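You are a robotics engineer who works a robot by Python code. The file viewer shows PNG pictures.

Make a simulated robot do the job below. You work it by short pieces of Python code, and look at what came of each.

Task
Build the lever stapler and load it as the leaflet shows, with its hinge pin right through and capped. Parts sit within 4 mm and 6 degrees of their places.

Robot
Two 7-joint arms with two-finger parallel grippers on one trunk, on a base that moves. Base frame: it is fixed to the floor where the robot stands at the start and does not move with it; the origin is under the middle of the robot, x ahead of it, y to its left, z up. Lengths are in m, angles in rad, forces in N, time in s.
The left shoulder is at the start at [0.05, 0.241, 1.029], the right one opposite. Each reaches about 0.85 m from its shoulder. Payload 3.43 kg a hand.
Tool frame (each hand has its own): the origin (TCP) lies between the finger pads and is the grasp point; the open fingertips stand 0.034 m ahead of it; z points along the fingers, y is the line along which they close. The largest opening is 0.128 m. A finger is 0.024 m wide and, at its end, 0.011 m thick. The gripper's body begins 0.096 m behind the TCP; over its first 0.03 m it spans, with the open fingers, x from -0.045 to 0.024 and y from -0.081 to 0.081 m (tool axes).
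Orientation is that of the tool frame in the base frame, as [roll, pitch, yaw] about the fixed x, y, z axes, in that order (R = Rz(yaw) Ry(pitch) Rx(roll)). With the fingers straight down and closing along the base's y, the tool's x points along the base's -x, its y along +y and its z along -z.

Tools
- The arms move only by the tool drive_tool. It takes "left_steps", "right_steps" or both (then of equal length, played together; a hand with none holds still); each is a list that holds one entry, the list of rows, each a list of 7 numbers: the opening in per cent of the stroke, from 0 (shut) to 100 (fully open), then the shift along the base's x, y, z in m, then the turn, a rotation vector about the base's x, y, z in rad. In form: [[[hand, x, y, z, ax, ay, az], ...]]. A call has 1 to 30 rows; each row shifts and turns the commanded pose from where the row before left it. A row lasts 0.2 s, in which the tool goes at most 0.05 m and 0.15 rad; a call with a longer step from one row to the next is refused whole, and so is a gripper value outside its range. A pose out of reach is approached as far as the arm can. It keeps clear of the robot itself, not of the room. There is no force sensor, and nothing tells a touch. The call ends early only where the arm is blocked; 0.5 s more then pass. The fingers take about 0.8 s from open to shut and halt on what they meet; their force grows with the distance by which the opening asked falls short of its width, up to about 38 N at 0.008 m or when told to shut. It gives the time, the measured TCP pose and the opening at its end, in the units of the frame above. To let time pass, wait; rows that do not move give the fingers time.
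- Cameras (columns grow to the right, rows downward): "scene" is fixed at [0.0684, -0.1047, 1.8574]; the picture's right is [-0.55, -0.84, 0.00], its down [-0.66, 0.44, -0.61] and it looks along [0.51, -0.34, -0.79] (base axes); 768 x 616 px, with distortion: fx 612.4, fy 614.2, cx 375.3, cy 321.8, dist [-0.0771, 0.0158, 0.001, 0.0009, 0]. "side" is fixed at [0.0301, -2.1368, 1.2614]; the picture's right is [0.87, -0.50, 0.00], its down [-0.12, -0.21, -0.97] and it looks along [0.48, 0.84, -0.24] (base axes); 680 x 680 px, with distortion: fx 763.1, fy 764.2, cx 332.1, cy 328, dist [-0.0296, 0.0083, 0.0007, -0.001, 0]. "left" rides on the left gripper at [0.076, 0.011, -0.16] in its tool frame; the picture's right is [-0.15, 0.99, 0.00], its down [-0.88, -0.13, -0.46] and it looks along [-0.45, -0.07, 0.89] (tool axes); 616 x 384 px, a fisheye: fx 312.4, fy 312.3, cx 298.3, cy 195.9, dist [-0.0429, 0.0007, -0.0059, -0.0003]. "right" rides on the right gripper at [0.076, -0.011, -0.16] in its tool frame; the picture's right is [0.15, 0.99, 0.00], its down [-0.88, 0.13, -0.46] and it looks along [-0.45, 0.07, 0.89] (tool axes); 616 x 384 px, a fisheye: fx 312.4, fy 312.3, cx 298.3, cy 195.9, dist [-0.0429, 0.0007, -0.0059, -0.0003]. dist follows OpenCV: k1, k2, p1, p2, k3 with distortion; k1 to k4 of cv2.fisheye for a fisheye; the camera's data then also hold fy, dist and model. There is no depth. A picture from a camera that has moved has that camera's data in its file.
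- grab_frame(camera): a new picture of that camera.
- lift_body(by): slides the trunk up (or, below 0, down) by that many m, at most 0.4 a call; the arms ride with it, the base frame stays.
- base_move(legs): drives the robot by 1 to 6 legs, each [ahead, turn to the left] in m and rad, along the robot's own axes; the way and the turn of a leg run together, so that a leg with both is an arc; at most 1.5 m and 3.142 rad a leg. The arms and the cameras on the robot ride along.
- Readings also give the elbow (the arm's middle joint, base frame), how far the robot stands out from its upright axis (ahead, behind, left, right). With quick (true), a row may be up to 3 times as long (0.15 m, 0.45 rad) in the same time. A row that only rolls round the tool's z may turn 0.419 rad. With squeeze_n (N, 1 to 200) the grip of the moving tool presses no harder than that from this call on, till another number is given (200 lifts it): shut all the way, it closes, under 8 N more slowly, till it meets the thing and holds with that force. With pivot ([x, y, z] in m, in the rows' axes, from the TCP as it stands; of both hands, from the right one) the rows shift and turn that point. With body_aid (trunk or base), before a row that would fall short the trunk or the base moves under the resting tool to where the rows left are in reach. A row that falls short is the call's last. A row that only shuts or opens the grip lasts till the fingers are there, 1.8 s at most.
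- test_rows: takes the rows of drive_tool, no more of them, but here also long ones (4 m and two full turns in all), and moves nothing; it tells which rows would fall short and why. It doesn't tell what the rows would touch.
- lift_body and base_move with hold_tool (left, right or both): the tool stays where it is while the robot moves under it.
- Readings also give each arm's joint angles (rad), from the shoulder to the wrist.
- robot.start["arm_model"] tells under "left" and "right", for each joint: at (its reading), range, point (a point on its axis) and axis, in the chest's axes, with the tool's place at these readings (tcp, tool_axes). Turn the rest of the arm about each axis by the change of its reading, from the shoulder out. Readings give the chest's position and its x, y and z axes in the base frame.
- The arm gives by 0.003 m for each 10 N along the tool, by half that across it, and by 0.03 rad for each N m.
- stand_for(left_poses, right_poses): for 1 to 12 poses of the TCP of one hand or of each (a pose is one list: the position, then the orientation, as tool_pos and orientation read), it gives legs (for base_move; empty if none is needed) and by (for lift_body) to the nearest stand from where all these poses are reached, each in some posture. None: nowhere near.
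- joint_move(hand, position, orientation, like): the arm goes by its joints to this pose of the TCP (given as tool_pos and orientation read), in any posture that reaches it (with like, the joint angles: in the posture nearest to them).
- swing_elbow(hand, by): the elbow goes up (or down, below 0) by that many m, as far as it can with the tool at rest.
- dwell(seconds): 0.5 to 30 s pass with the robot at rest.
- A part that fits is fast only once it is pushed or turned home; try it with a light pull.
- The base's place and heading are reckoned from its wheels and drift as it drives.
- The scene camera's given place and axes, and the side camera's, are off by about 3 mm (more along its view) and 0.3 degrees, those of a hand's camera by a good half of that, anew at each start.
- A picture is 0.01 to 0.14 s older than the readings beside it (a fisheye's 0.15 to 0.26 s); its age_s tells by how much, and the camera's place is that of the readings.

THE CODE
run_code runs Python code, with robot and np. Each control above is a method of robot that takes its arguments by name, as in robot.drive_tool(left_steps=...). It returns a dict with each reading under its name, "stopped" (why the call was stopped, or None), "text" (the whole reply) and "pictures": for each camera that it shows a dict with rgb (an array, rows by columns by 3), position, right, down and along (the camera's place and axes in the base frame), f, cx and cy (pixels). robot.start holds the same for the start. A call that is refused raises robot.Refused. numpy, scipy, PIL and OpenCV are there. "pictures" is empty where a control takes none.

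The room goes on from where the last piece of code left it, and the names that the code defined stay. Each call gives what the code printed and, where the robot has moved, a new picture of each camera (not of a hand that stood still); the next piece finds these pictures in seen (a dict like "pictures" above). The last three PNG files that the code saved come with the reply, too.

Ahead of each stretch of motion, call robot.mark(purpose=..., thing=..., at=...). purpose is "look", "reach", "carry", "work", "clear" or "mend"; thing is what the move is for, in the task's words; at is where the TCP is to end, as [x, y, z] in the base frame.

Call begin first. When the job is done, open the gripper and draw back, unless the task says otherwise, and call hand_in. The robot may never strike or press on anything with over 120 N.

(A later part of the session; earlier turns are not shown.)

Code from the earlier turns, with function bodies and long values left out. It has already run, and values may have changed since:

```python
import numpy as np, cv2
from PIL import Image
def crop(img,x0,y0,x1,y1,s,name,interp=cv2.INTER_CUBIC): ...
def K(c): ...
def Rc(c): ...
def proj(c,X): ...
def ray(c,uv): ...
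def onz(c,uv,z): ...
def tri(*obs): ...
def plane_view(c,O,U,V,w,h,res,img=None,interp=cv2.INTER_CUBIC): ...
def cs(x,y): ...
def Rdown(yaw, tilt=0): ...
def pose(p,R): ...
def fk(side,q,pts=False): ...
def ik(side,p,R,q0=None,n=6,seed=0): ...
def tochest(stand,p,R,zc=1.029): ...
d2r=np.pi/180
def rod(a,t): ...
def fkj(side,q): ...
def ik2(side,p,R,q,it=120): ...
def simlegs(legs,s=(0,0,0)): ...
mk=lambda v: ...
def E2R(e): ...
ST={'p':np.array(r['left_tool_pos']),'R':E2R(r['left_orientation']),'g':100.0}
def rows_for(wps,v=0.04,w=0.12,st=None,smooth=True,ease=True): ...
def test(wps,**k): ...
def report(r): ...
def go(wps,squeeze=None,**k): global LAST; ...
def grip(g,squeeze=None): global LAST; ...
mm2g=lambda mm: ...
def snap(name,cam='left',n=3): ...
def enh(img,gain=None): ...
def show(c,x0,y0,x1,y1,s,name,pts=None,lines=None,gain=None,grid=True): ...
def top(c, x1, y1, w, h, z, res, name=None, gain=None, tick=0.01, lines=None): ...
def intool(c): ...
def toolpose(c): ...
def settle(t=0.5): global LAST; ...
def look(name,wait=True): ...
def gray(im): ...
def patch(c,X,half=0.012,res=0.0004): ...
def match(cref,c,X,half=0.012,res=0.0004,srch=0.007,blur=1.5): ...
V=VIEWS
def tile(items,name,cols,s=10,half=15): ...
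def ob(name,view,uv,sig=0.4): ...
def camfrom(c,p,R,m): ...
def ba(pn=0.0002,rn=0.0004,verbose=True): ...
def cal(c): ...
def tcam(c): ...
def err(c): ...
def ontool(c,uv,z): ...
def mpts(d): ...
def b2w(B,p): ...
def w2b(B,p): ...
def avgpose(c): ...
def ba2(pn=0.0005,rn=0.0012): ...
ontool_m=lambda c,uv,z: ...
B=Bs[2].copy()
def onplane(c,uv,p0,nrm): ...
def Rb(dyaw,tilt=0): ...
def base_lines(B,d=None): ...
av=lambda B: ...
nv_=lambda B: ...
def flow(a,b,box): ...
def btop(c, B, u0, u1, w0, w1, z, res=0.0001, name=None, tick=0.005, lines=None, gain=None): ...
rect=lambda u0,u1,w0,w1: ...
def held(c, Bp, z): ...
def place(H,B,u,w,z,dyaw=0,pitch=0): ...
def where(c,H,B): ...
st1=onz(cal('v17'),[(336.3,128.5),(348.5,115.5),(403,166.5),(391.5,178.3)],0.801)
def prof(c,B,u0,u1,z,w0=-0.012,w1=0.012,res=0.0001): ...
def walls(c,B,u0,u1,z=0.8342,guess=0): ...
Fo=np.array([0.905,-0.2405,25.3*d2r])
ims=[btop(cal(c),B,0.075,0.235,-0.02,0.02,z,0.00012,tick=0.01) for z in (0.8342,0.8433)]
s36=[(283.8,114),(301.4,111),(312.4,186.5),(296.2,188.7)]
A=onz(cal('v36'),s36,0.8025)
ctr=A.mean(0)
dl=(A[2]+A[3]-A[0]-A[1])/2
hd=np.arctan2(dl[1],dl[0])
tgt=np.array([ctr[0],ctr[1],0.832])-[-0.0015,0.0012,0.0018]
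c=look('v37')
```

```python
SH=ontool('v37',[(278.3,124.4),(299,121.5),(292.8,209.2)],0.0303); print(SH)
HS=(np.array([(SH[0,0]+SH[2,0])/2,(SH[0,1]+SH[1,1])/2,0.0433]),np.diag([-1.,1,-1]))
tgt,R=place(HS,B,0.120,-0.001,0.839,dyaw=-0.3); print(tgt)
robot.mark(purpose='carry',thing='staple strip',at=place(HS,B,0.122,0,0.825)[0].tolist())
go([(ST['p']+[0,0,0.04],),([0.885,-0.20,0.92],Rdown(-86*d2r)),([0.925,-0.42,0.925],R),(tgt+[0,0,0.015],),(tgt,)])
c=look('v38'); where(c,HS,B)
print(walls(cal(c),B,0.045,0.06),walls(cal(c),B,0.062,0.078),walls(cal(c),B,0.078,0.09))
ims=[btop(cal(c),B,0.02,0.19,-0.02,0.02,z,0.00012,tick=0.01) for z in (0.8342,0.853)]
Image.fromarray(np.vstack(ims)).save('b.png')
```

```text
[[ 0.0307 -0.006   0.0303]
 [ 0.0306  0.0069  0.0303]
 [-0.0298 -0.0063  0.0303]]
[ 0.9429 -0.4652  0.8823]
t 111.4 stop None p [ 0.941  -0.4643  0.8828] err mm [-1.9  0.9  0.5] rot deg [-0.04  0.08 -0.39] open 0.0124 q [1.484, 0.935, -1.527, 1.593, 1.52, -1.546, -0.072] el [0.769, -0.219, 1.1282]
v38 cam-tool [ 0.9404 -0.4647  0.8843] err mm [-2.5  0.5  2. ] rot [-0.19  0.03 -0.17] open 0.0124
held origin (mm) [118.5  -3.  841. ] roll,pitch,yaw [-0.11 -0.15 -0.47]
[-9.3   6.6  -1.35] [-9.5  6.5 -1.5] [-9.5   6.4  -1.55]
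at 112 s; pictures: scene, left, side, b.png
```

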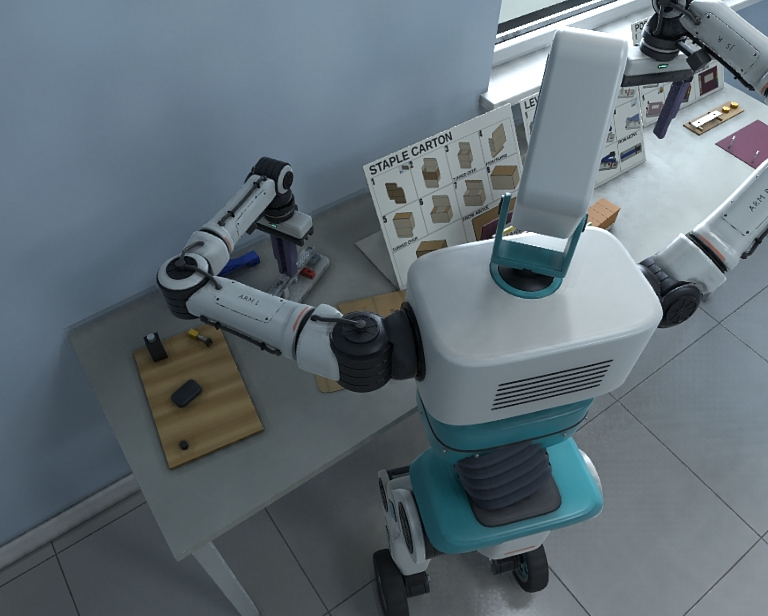

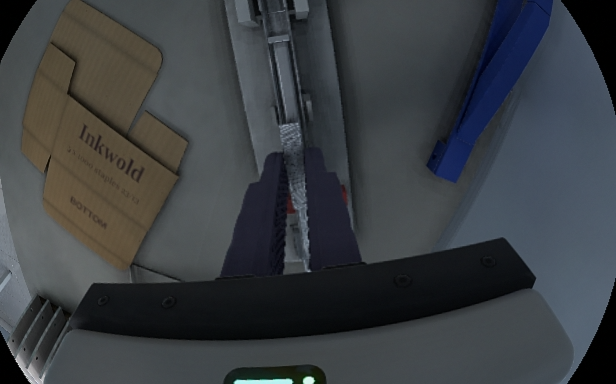

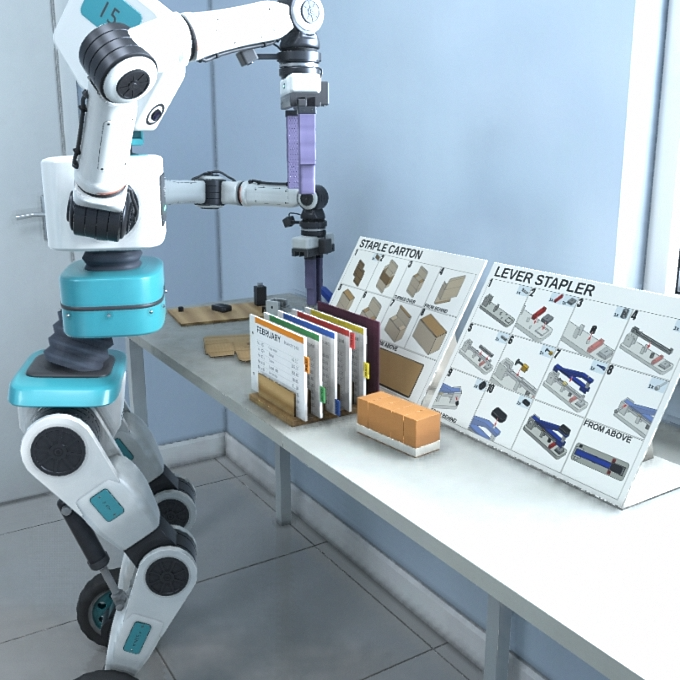

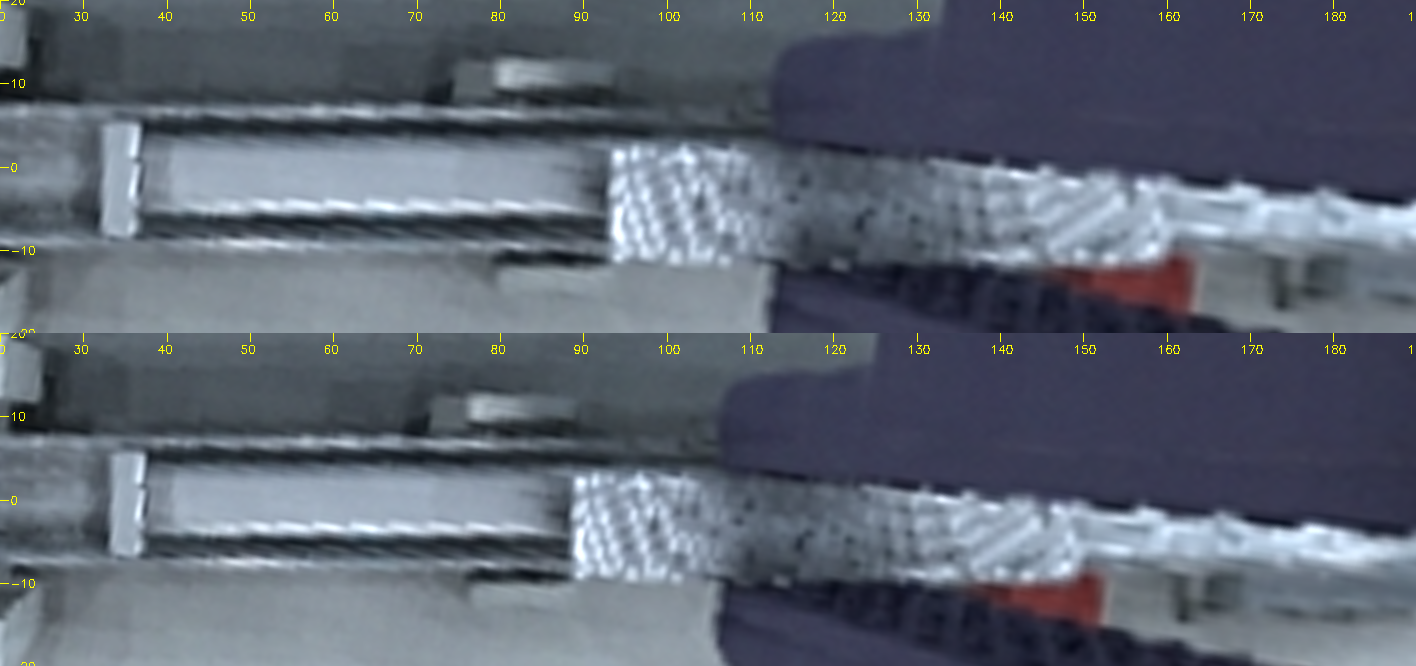

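```python
p=ST['p']+0.0015*nv_(B)+0.001*av(B)
go([(p+[0,0,-0.002],)])
c=look('v39'); q=where(c,HS,B); wl=[walls(cal(c),B,0.045,0.06),walls(cal(c),B,0.062,0.078),walls(cal(c),B,0.078,0.09)]; print(wl)
dw=(wl[2][2]-0.25)*1e-3-(q[1]-0.00015); print('dw',dw)
if abs(dw)<0.0006:
    p=p+dw*nv_(B)
    go([(p+[0,0,-0.0142],)],v=0.005)
    c=look('v40'); where(c,HS,B); print(walls(cal(c),B,0.062,0.078),flow('v39','v40',(280,120,300,150)))
ims=[btop(cal(c),B,0.02,0.19,-0.02,0.02,z,0.00012,tick=0.01) for z in (0.8342,0.8395)]
Image.fromarray(np.vstack(ims)).save('b.png')
```

```text
t 112.5 stop None p [ 0.9424 -0.4643  0.8811] err mm [-2.3  1.1  0.8] rot deg [-0.09  0.05 -0.39] open 0.0124 q [1.48, 0.934, -1.525, 1.587, 1.518, -1.541, -0.077] el [0.7706, -0.2206, 1.1261]
v39 cam-tool [ 0.9434 -0.4641  0.8828] err mm [-1.3  1.3  2.5] rot [-0.15 -0.05 -0.28] open 0.0124
held origin (mm) [119.3  -0.  839.5] roll,pitch,yaw [-0.03 -0.16 -0.58]
[array([-8.1,  8.1,  0. ]), array([-8.2,  8. , -0.1]), array([-8.1 ,  7.8 , -0.15])]
dw -0.0002472248539532385
t 114.1 stop None p [ 0.9431 -0.4641  0.8694] err mm [-1.4  1.4  1.3] rot deg [-0.09  0.05 -0.39] open 0.0124 q [1.456, 0.932, -1.531, 1.578, 1.504, -1.517, -0.082] el [0.7683, -0.2209, 1.1236]
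v40 cam-tool [ 0.9452 -0.4641  0.8702] err mm [0.8 1.5 2.1] rot [-0.16 -0.04 -0.25] open 0.0124
held origin (mm) [120.2   1.6 826.9] roll,pitch,yaw [-0.04 -0.16 -0.55]
[-6.8  9.2  1.2] (array([-0.05, -0.13], dtype=float32), 0.916)
at 115 s; pictures: scene, left, side, b.png
```

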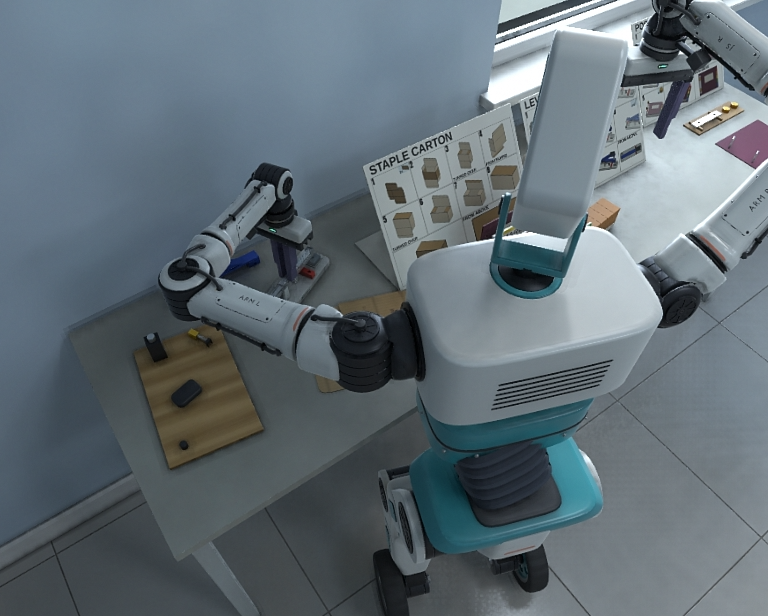

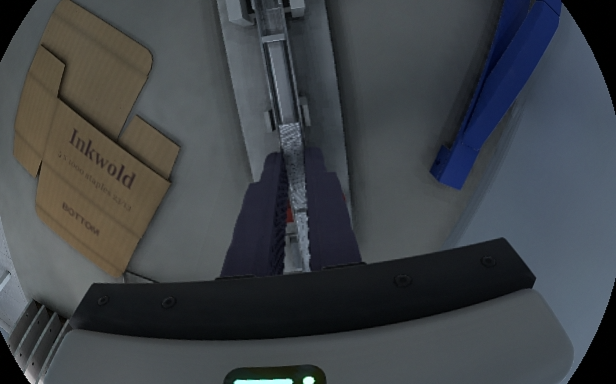

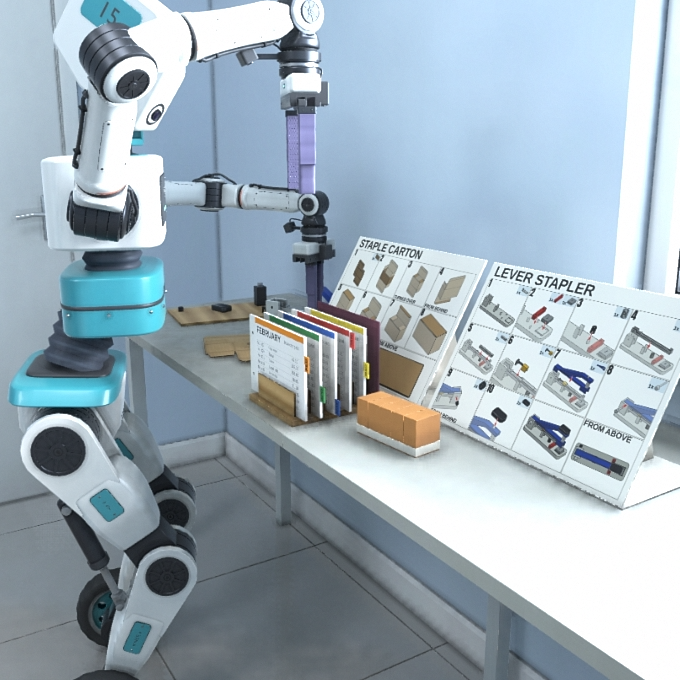

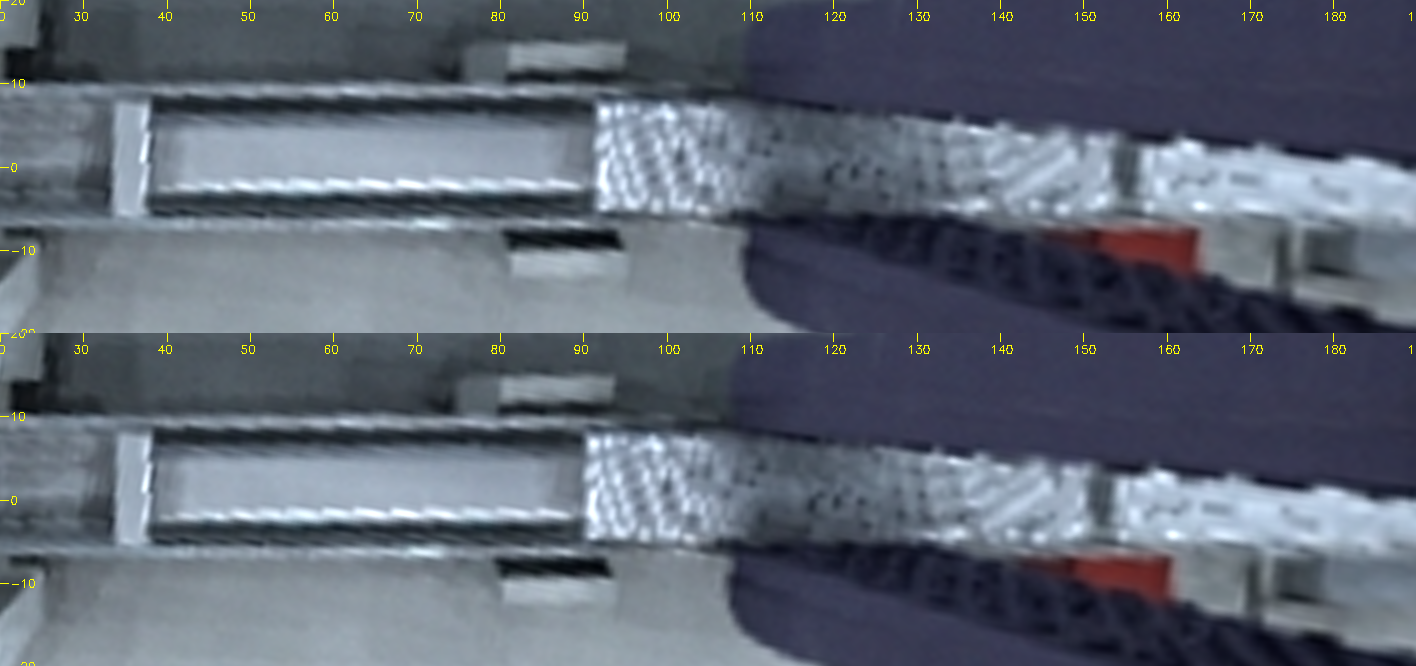

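```python
go([(ST['p']+0.0042*av(B)-0.0003*nv_(B)+[0,0,-0.001],)],v=0.003)
c=look('v41'); where(c,HS,B)
robot.mark(purpose='clear',thing='staple strip',at=(ST['p']+[0,0,0.04]).tolist())
grip(mm2g(24),squeeze=200)
c=look('v42')
ims=[btop(cal('v41'),B,0.02,0.19,-0.015,0.015,0.8385,0.00012,tick=0.01),btop(cal(c),B,0.02,0.19,-0.015,0.015,0.8365,0.00012,tick=0.01)]
Image.fromarray(np.vstack(ims)).save('b.png')
show(c,230,90,370,280,6,'a.png');
```

```text
t 115.4 stop None p [ 0.9452 -0.4677  0.8697] err mm [-1.   1.7  2.6] rot deg [-0.14  0.03 -0.22] open 0.0124 q [1.456, 0.918, -1.529, 1.566, 1.503, -1.518, -0.08] el [0.7697, -0.2226, 1.1197]
v41 cam-tool [ 0.9464 -0.467   0.8675] err mm [0.2 2.3 0.4] rot [-0.12 -0.   -0.21] open 0.0124
held origin (mm) [123.3   1.2 824.2] roll,pitch,yaw [-0.05 -0.1  -0.51]
t 116.4 stop None p [ 0.945  -0.468   0.8696] err mm [-1.2  1.4  2.5] rot deg [-0.09  0.05 -0.39] open 0.0245 q [1.456, 0.918, -1.531, 1.567, 1.503, -1.517, -0.08] el [0.7697, -0.2226, 1.1197]
v42 cam-tool [ 0.9464 -0.467   0.8676] err mm [0.2 2.3 0.5] rot [-0.12 -0.   -0.21] open 0.0245
at 117 s; pictures: scene, left, side, b.png, a.png
```

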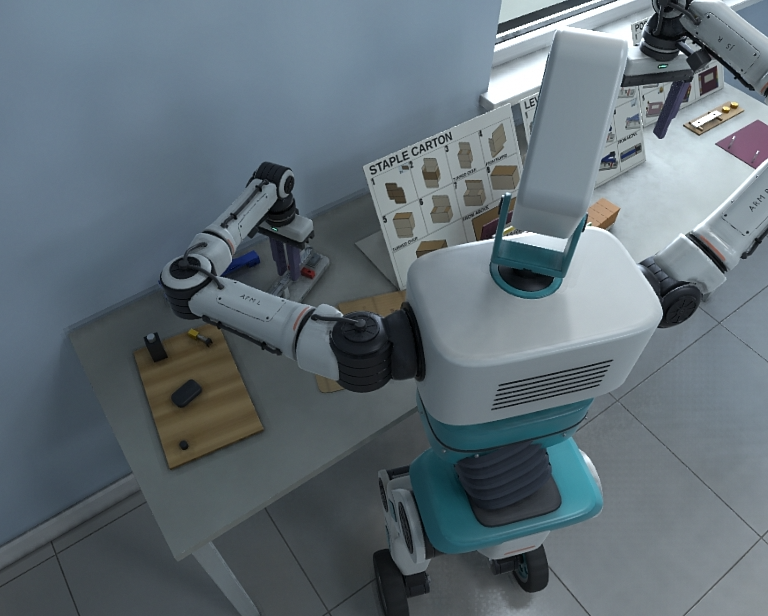

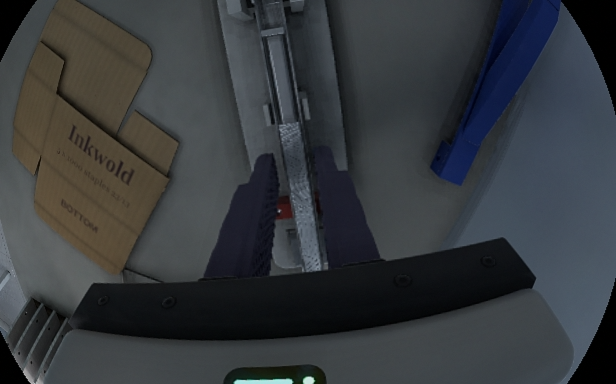

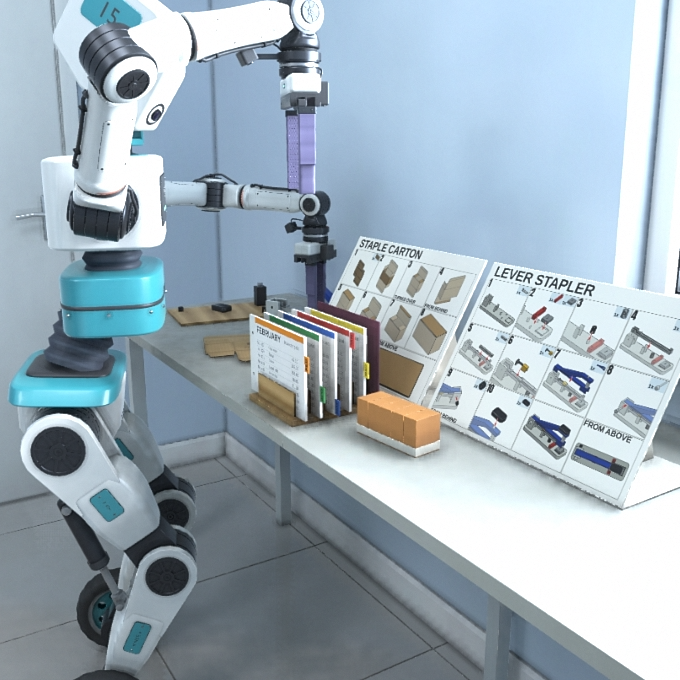

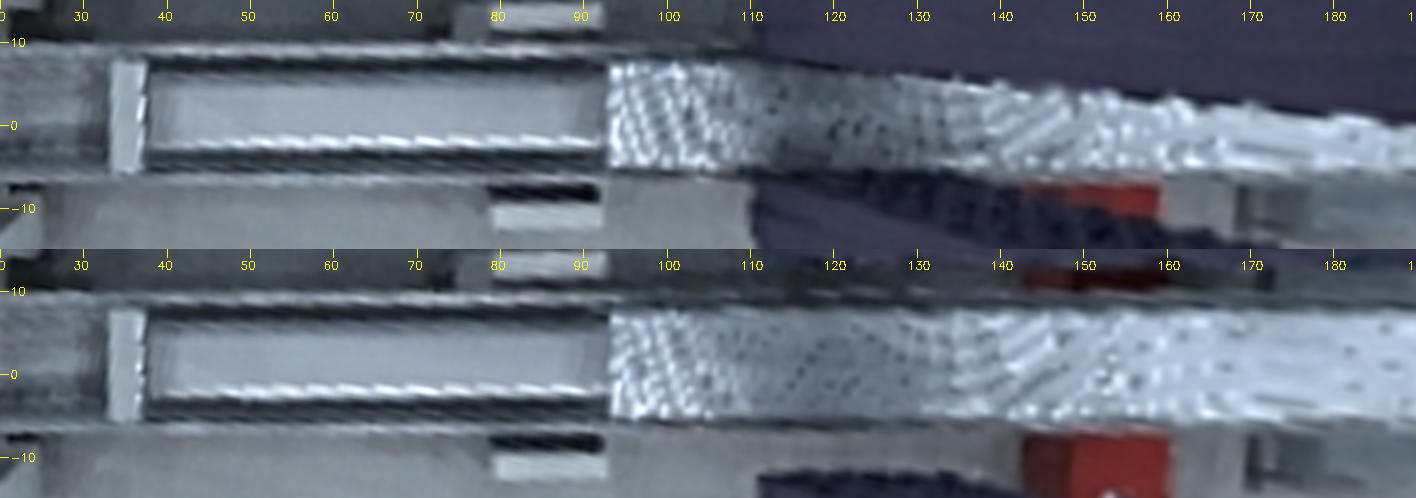

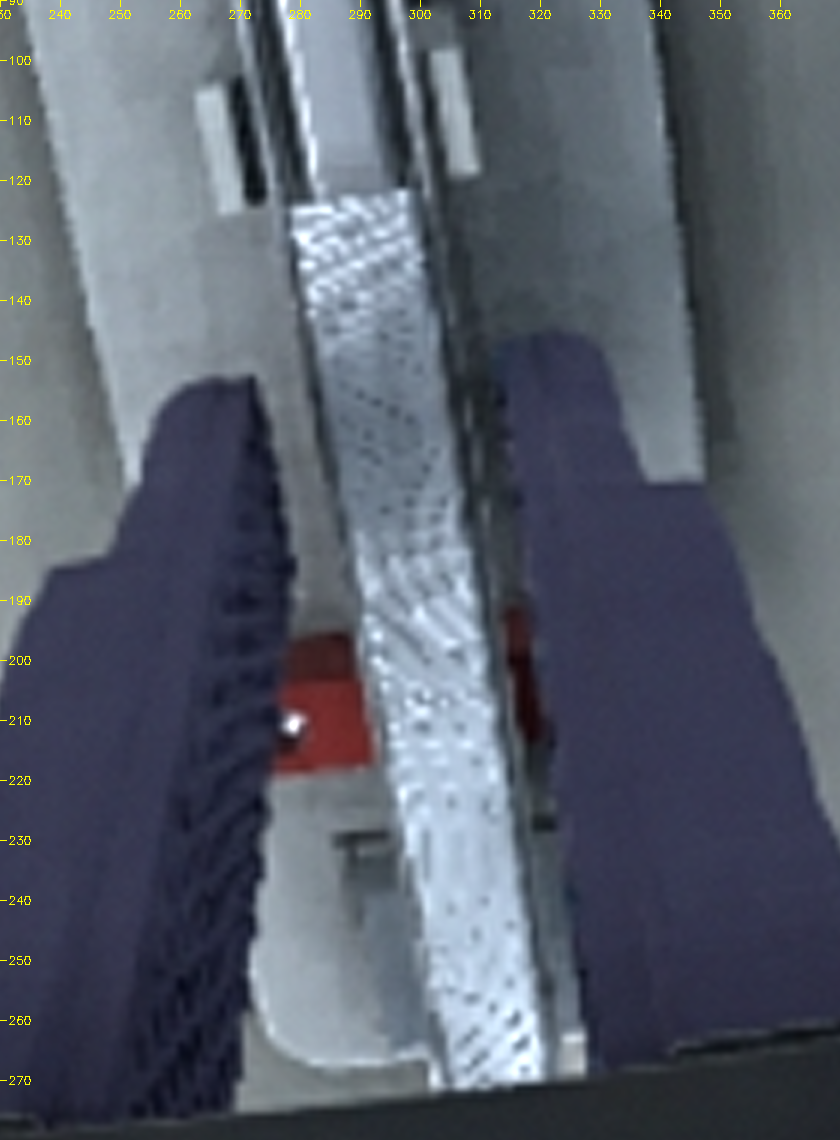

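```python
g=b2w(Fo,[0.043,-0.0003,0.866])
robot.mark(purpose='reach',thing='follower',at=[float(g[0]),float(g[1]),0.835])
go([(ST['p']+[0,0,0.035],),([0.94,-0.37,0.92],Rdown(-25*d2r)),(g+[0,-0.02,0.03],Rdown(Fo[2])),(g,)],w=0.14)
c=look('v43'); 
btop(cal(c),Fo,-0.015,0.07,-0.022,0.022,0.806,0.00008,'a.png'); print(w2b(Fo,c['cp']),w2b(Fo,c['tp']))
```

```text
t 120.2 stop None p [ 0.9418 -0.2182  0.8671] err mm [-2.2  4.2  1.1] rot deg [ 0.06  0.09 -0.29] open 0.0245 q [1.349, 1.421, -1.459, 1.501, 1.546, -1.464, 0.878] el [0.667, -0.1108, 1.1377]
v43 cam-tool [ 0.9415 -0.2187  0.8673] err mm [-2.5  3.7  1.3] rot [-0.01  0.11 -0.39] open 0.0245
[0.0423 0.0041 0.8673] [0.0426 0.0043 0.8673]
at 121 s; pictures: scene, left, side, a.png
```

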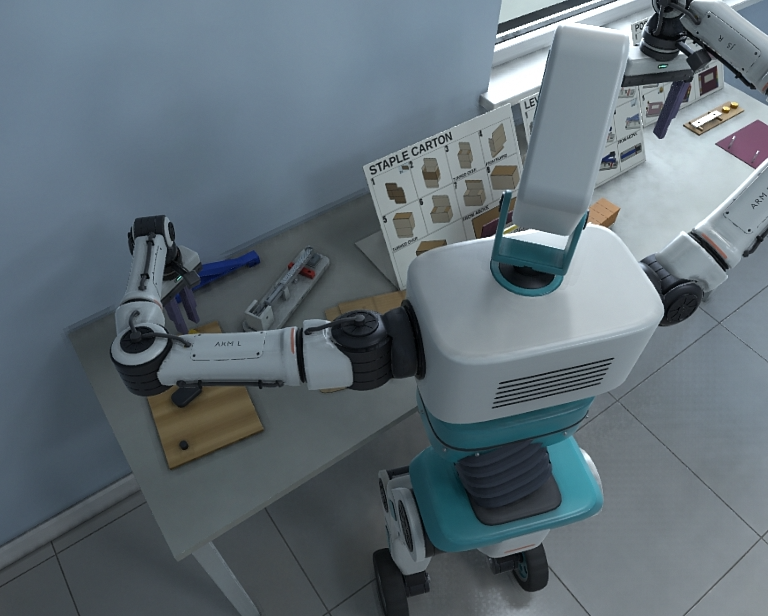

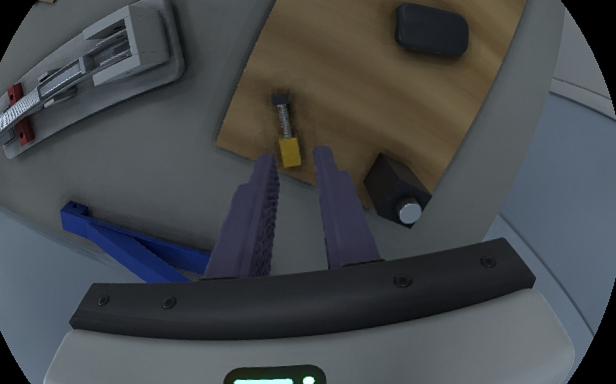

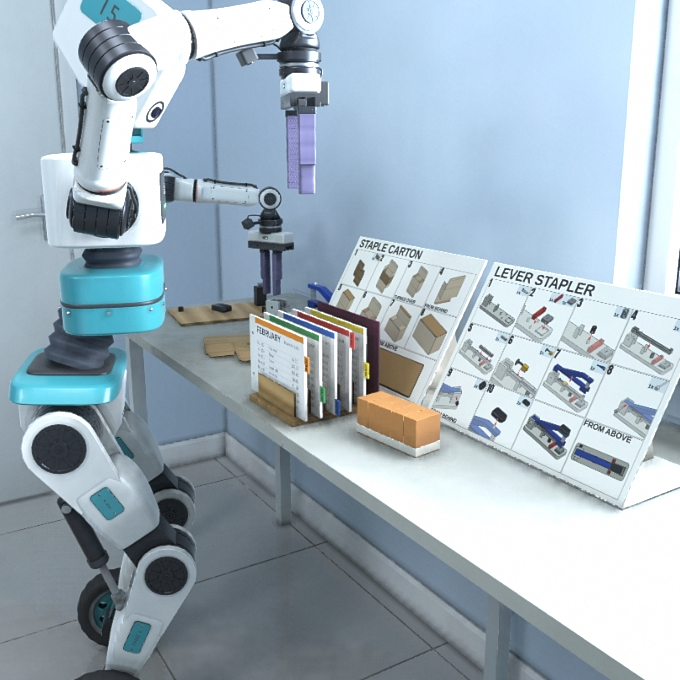

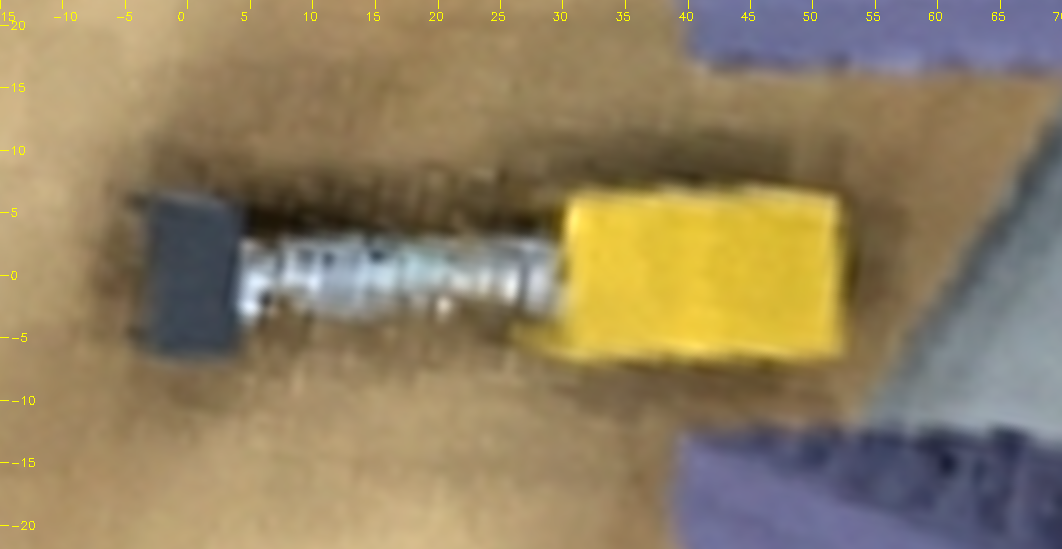

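```python
tgt=b2w(Fo,[0.041,0.0,0.8348])-[-0.0018,0.0027,0.001]
go([(tgt+[0,0,0.016],Rdown(Fo[2]+0.3*d2r)),(tgt,)],v=0.02)
grip(0,squeeze=22)
c=look('v44'); 
btop(cal(c),Fo,-0.015,0.07,-0.022,0.022,0.806,0.00008,'a.png'); print(w2b(Fo,c['cp']),w2b(Fo,c['tp']))
show(c,250,80,350,200,9,'b.png');
```

```text
t 121.6 stop None p [ 0.9432 -0.2242  0.8354] err mm [-0.7  1.5  1.6] rot deg [ 0.06  0.09 -0.24] open 0.0245 q [1.286, 1.396, -1.484, 1.487, 1.538, -1.377, 0.897] el [0.6701, -0.1123, 1.1288]
t 122.8 stop None p [ 0.9432 -0.2243  0.8353] err mm [-0.7  1.4  1.5] rot deg [ 0.06  0.09 -0.24] open 0.012 q [1.286, 1.396, -1.484, 1.487, 1.538, -1.377, 0.897] el [0.6701, -0.1123, 1.1288]
v44 cam-tool [ 0.9421 -0.2243  0.8361] err mm [-1.7  1.4  2.3] rot [ 0.01  0.14 -0.16] open 0.012
[ 0.0405 -0.0012  0.8361] [ 0.0415 -0.0016  0.8353]
at 123 s; pictures: scene, left, side, a.png, b.png
```

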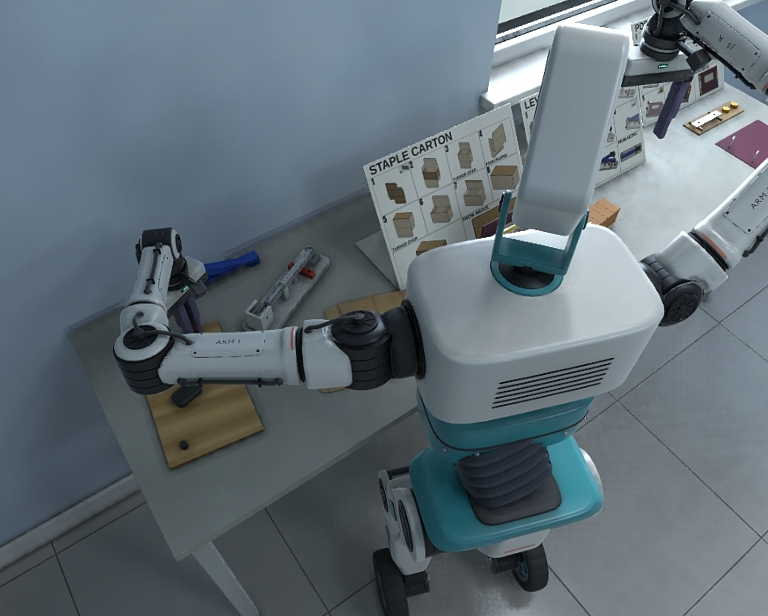

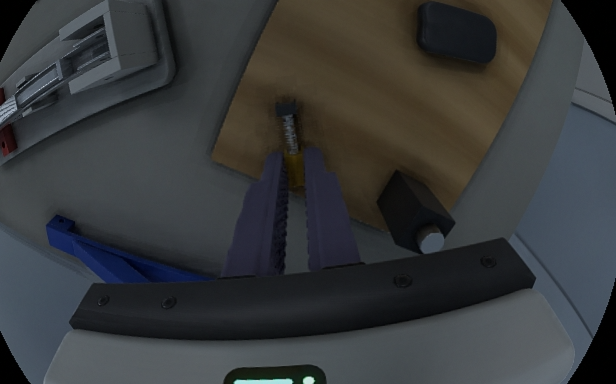

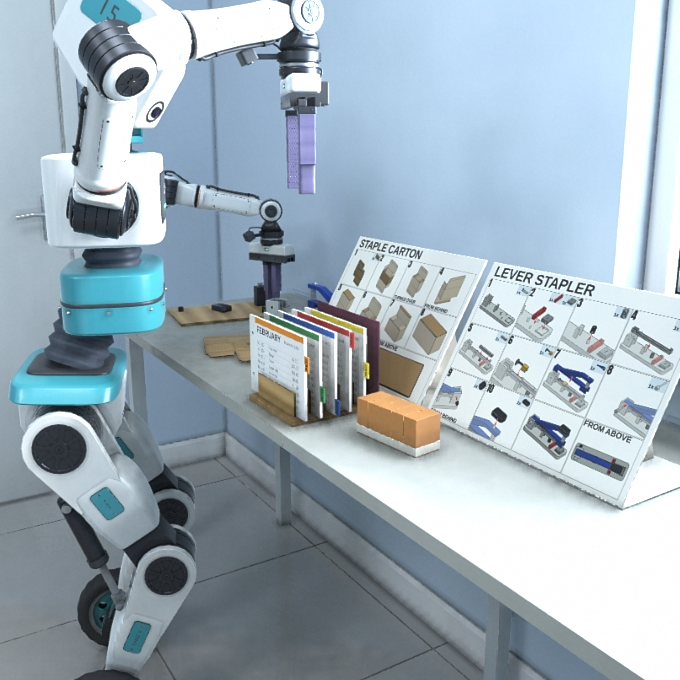

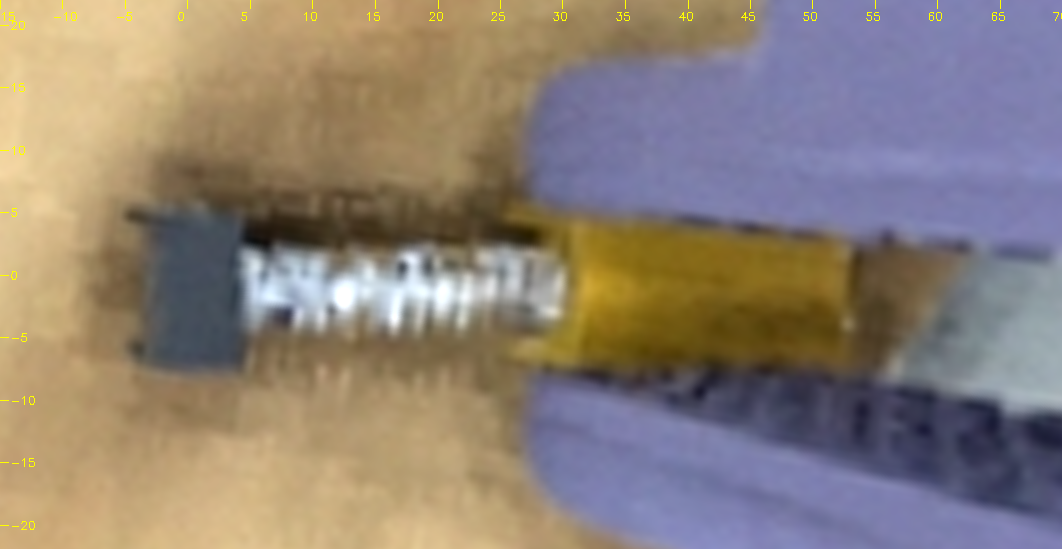

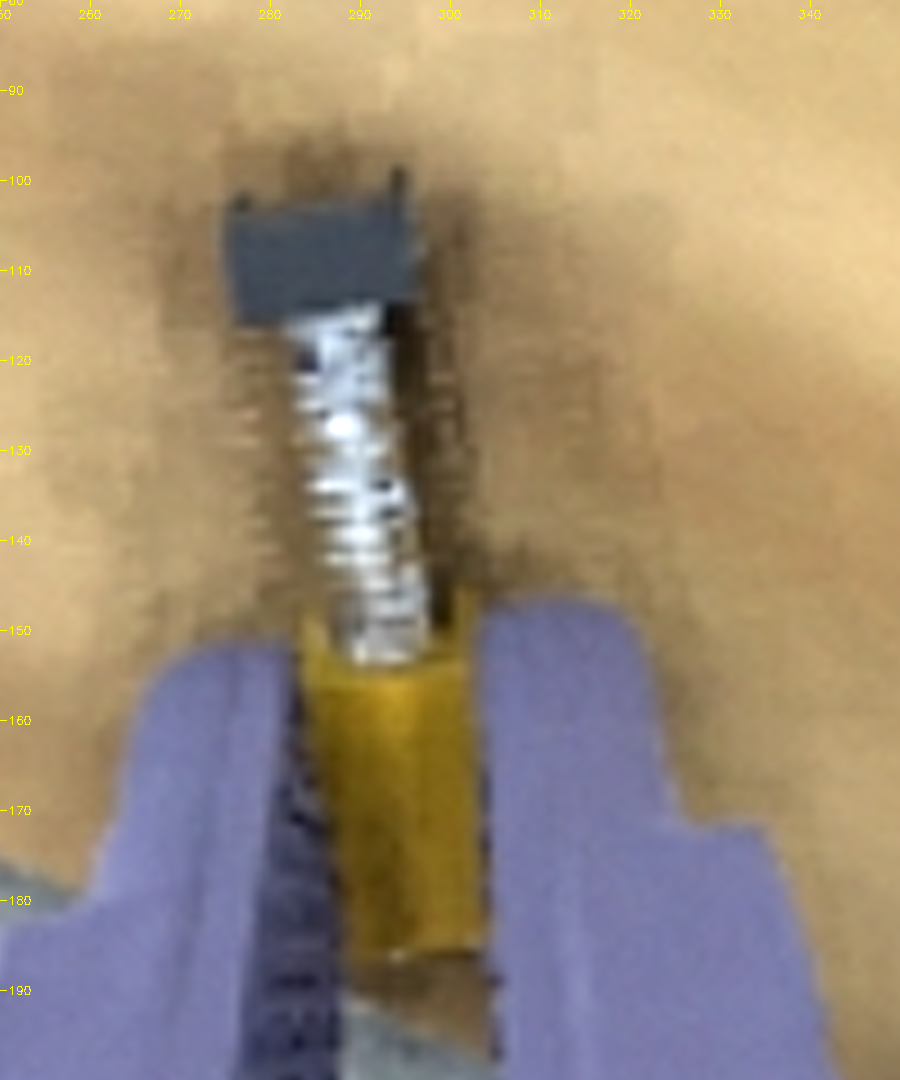

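```python
HF=held(V['v44'],np.r_[b2w(Fo,[-0.0021,-0.00105,0])[:2],Fo[2]],0.7893); print(HF)
tgt,R=place(HF,B,0.039,0.0005,0.8395,dyaw=-0.2); print(tgt)
robot.mark(purpose='carry',thing='follower',at=place(HF,B,0.037,0,0.823)[0].tolist())
go([(ST['p']+[0,0,0.04],),([0.94,-0.28,0.925],Rdown(0)),([0.925,-0.41,0.925],R),(tgt+[0,0,0.015],),(tgt,)],w=0.14)
c=look('v45'); where(c,HF,B)
print(walls(cal(c),B,0.022,0.03),walls(cal(c),B,0.047,0.06))
ims=[btop(cal(c),B,-0.025,0.125,-0.025,0.025,z,0.00011,tick=0.005) for z in (0.838,0.858)]
Image.fromarray(np.vstack(ims)).save('b.png'); print(w2b(B,cal(c)['position']))
```

```text
(array([0.0425, 0.0002, 0.0469]), array([[-1.    , -0.0024,  0.0021],
       [-0.0024,  1.    ,  0.0012],
       [-0.0021,  0.0012, -1.    ]]))
[ 0.926  -0.4302  0.8863]
t 126.8 stop None p [ 0.9248 -0.4289  0.8873] err mm [-1.2  1.3  1. ] rot deg [-0.04 -0.18 -0.06] open 0.012 q [1.428, 1.059, -1.464, 1.709, 1.496, -1.56, -0.073] el [0.7449, -0.1852, 1.1284]
v45 cam-tool [ 0.9245 -0.428   0.8885] err mm [-1.4  2.2  2.2] rot [-0.08 -0.21  0.1 ] open 0.012
held origin (mm) [ 36.5   0.3 841.6] roll,pitch,yaw [ 0.15 -0.16 -0.1 ]
[-6.8   9.1   1.15] [-9.6   9.1  -0.25]
[0.0038 0.0116 1.0461]
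at 127 s; pictures: scene, left, side, b.png
```

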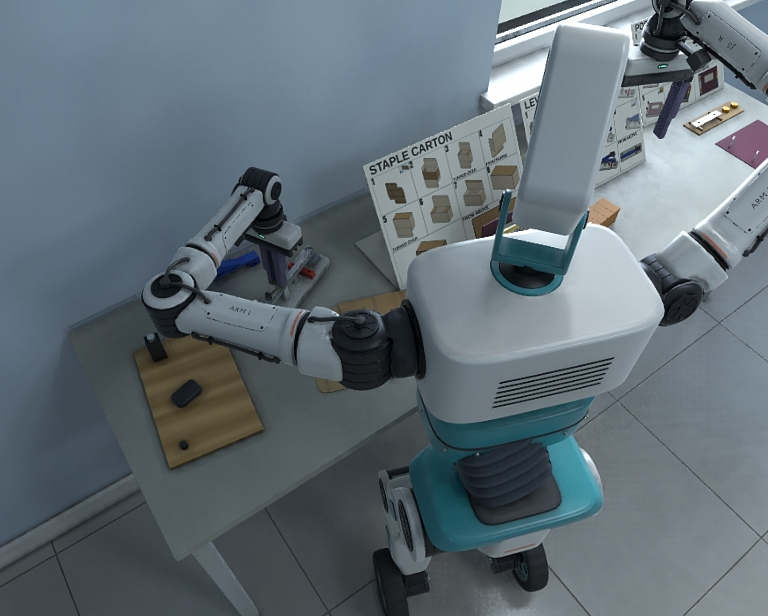

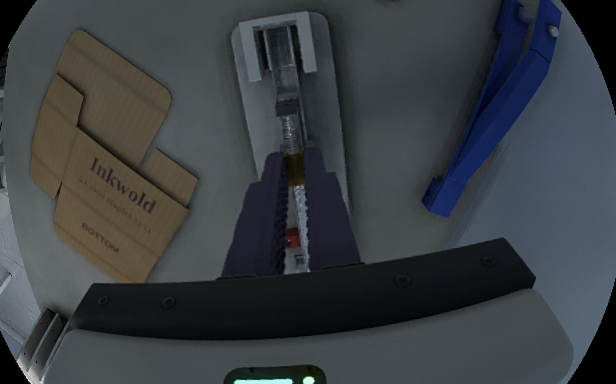

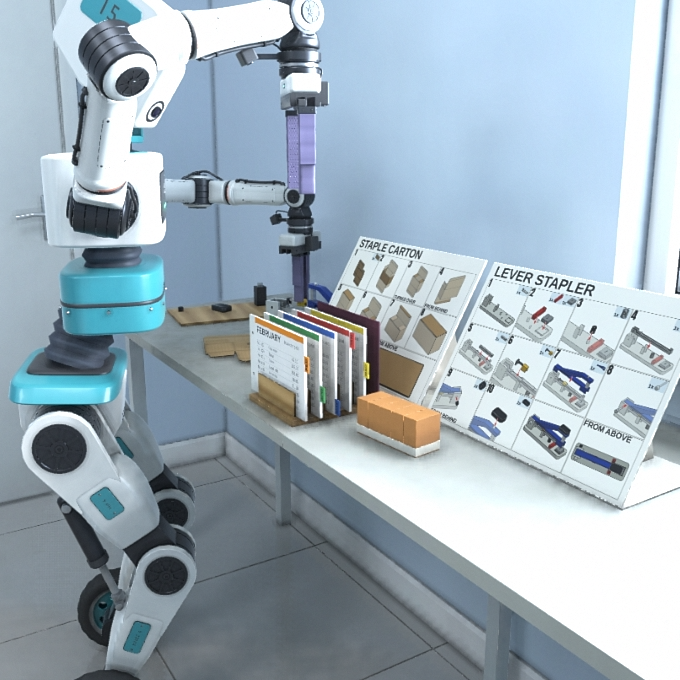

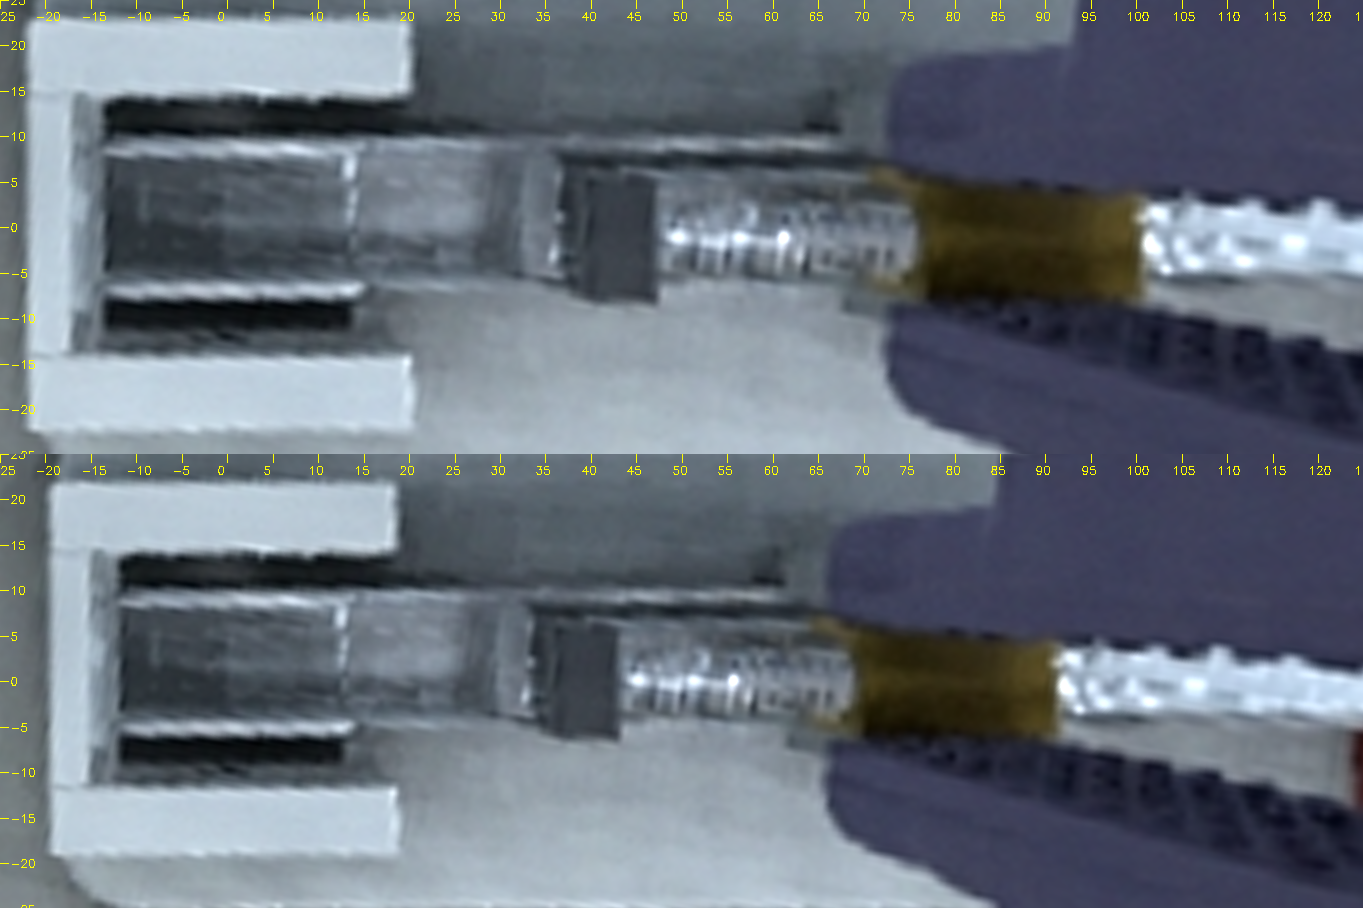

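```python
p=ST['p']+0.001*nv_(B)+0.0008*av(B)
go([(p+[0,0,-0.002],)])
c=look('v46'); q=where(c,HF,B)
print(walls(cal(c),B,0.022,0.03,guess=0.001),walls(cal(c),B,0.047,0.06,guess=0.001))
ims=[btop(cal(c),B,0.015,0.115,-0.015,0.015,z,0.00007,tick=0.005) for z in (0.838,0.856)]
Image.fromarray(np.vstack(ims)).save('b.png'); print(w2b(B,cal(c)['position']))
```

```text
t 127.7 stop None p [ 0.9249 -0.4281  0.8852] err mm [-2.3  2.3  0.9] rot deg [-0.12 -0.15 -0.06] open 0.012 q [1.424, 1.059, -1.466, 1.702, 1.494, -1.555, -0.079] el [0.7456, -0.1867, 1.1262]
v46 cam-tool [ 0.9254 -0.4292  0.8872] err mm [-1.9  1.2  2.9] rot [-0.16 -0.16  0.09] open 0.012
held origin (mm) [ 38.    0.4 840.2] roll,pitch,yaw [ 0.06 -0.21 -0.11]
[-7.9  7.7 -0.1] [-8.7   7.8  -0.45]
[0.0051 0.012  1.0447]
at 128 s; pictures: scene, side, b.png
```

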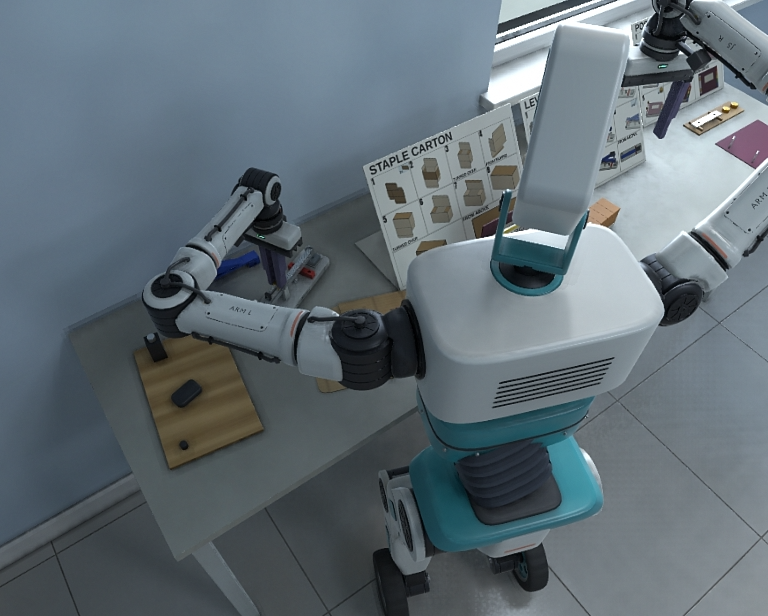

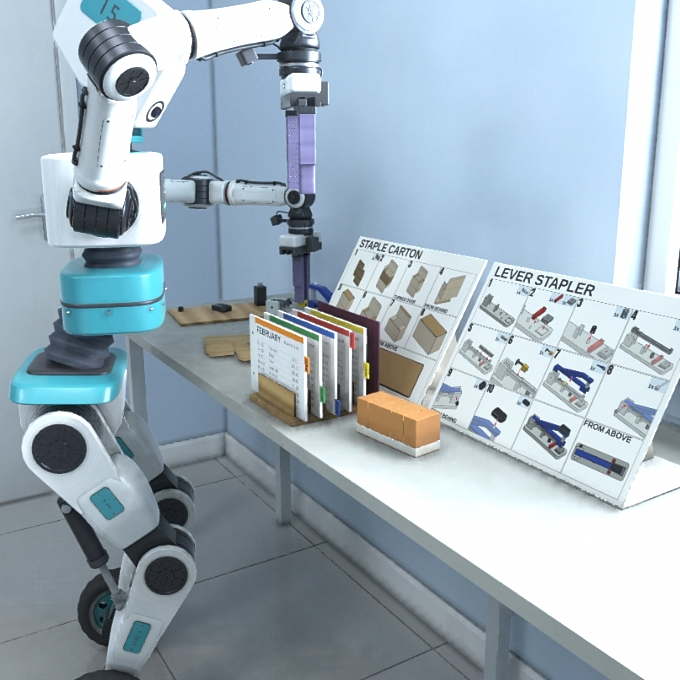

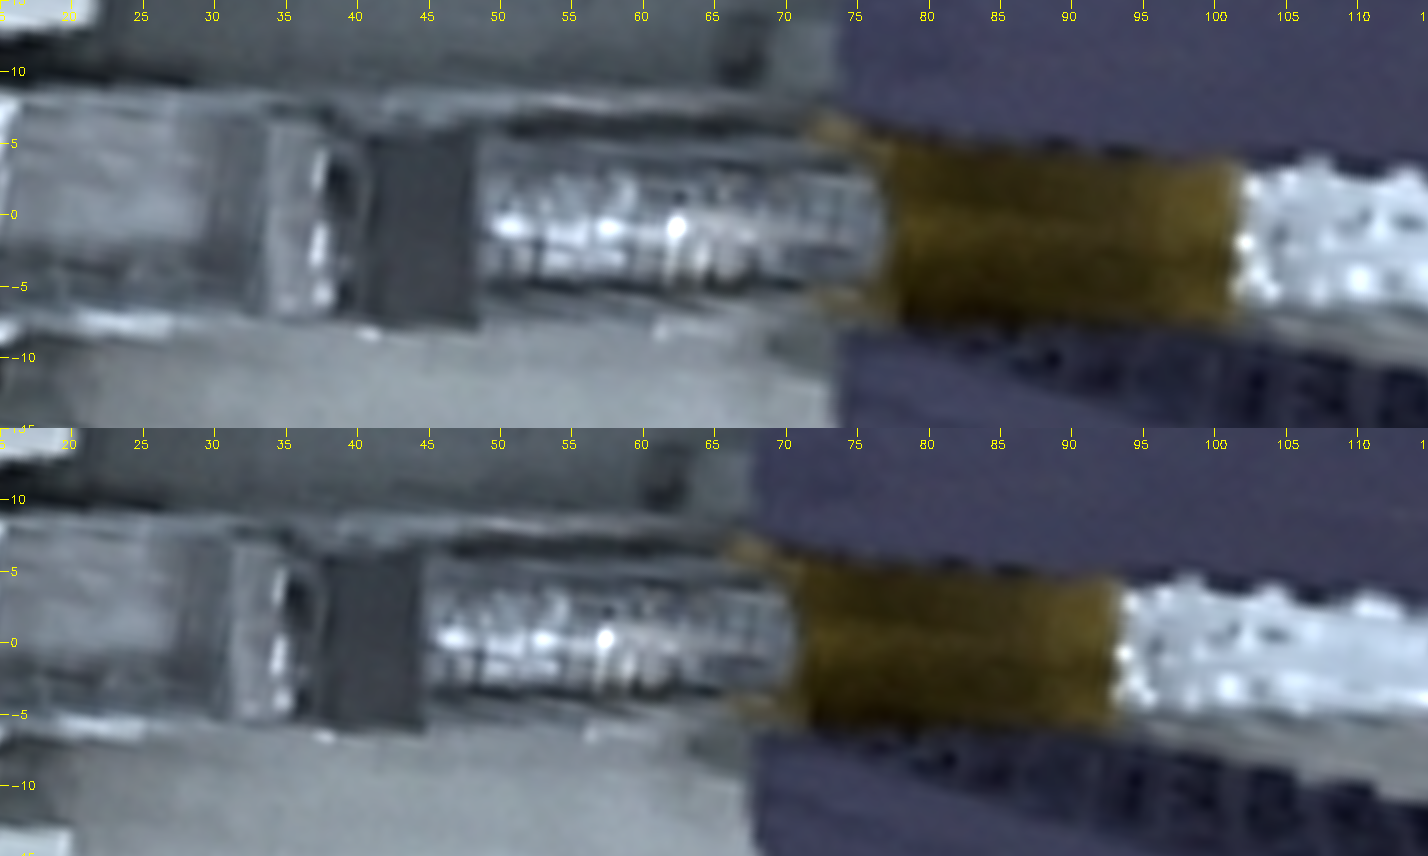

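```python
p=ST['p']+0.0003*av(B)-0.0002*nv_(B)
go([(p+[0,0,-0.0155],)],v=0.004)
c=look('v47'); q=where(c,HF,B); print(flow('v46','v47',(277,100,297,120)),flow('v46','v47',(283,140,303,190)))
ims=[btop(cal(c),B,-0.025,0.125,-0.025,0.025,z,0.00011,tick=0.005) for z in (0.838,0.849)]
Image.fromarray(np.vstack(ims)).save('b.png'); print(w2b(B,cal(c)['position']))
```

```text
t 129.5 stop None p [ 0.9261 -0.4292  0.8706] err mm [-1.1  1.6  1.8] rot deg [-0.3  -0.18 -0.11] open 0.012 q [1.395, 1.051, -1.473, 1.689, 1.477, -1.524, -0.084] el [0.7482, -0.189, 1.1223]
v47 cam-tool [ 0.9269 -0.4297  0.8711] err mm [-0.3  1.1  2.3] rot [-0.17  0.    0.01] open 0.012
held origin (mm) [ 39.1   1.5 824.2] roll,pitch,yaw [-0.08 -0.14 -0.19]
(array([-0.68,  0.77], dtype=float32), 0.802) (array([-0.95,  0.47], dtype=float32), 0.907)
[0.0065 0.0137 1.0287]
at 130 s; pictures: scene, left, side, b.png
```

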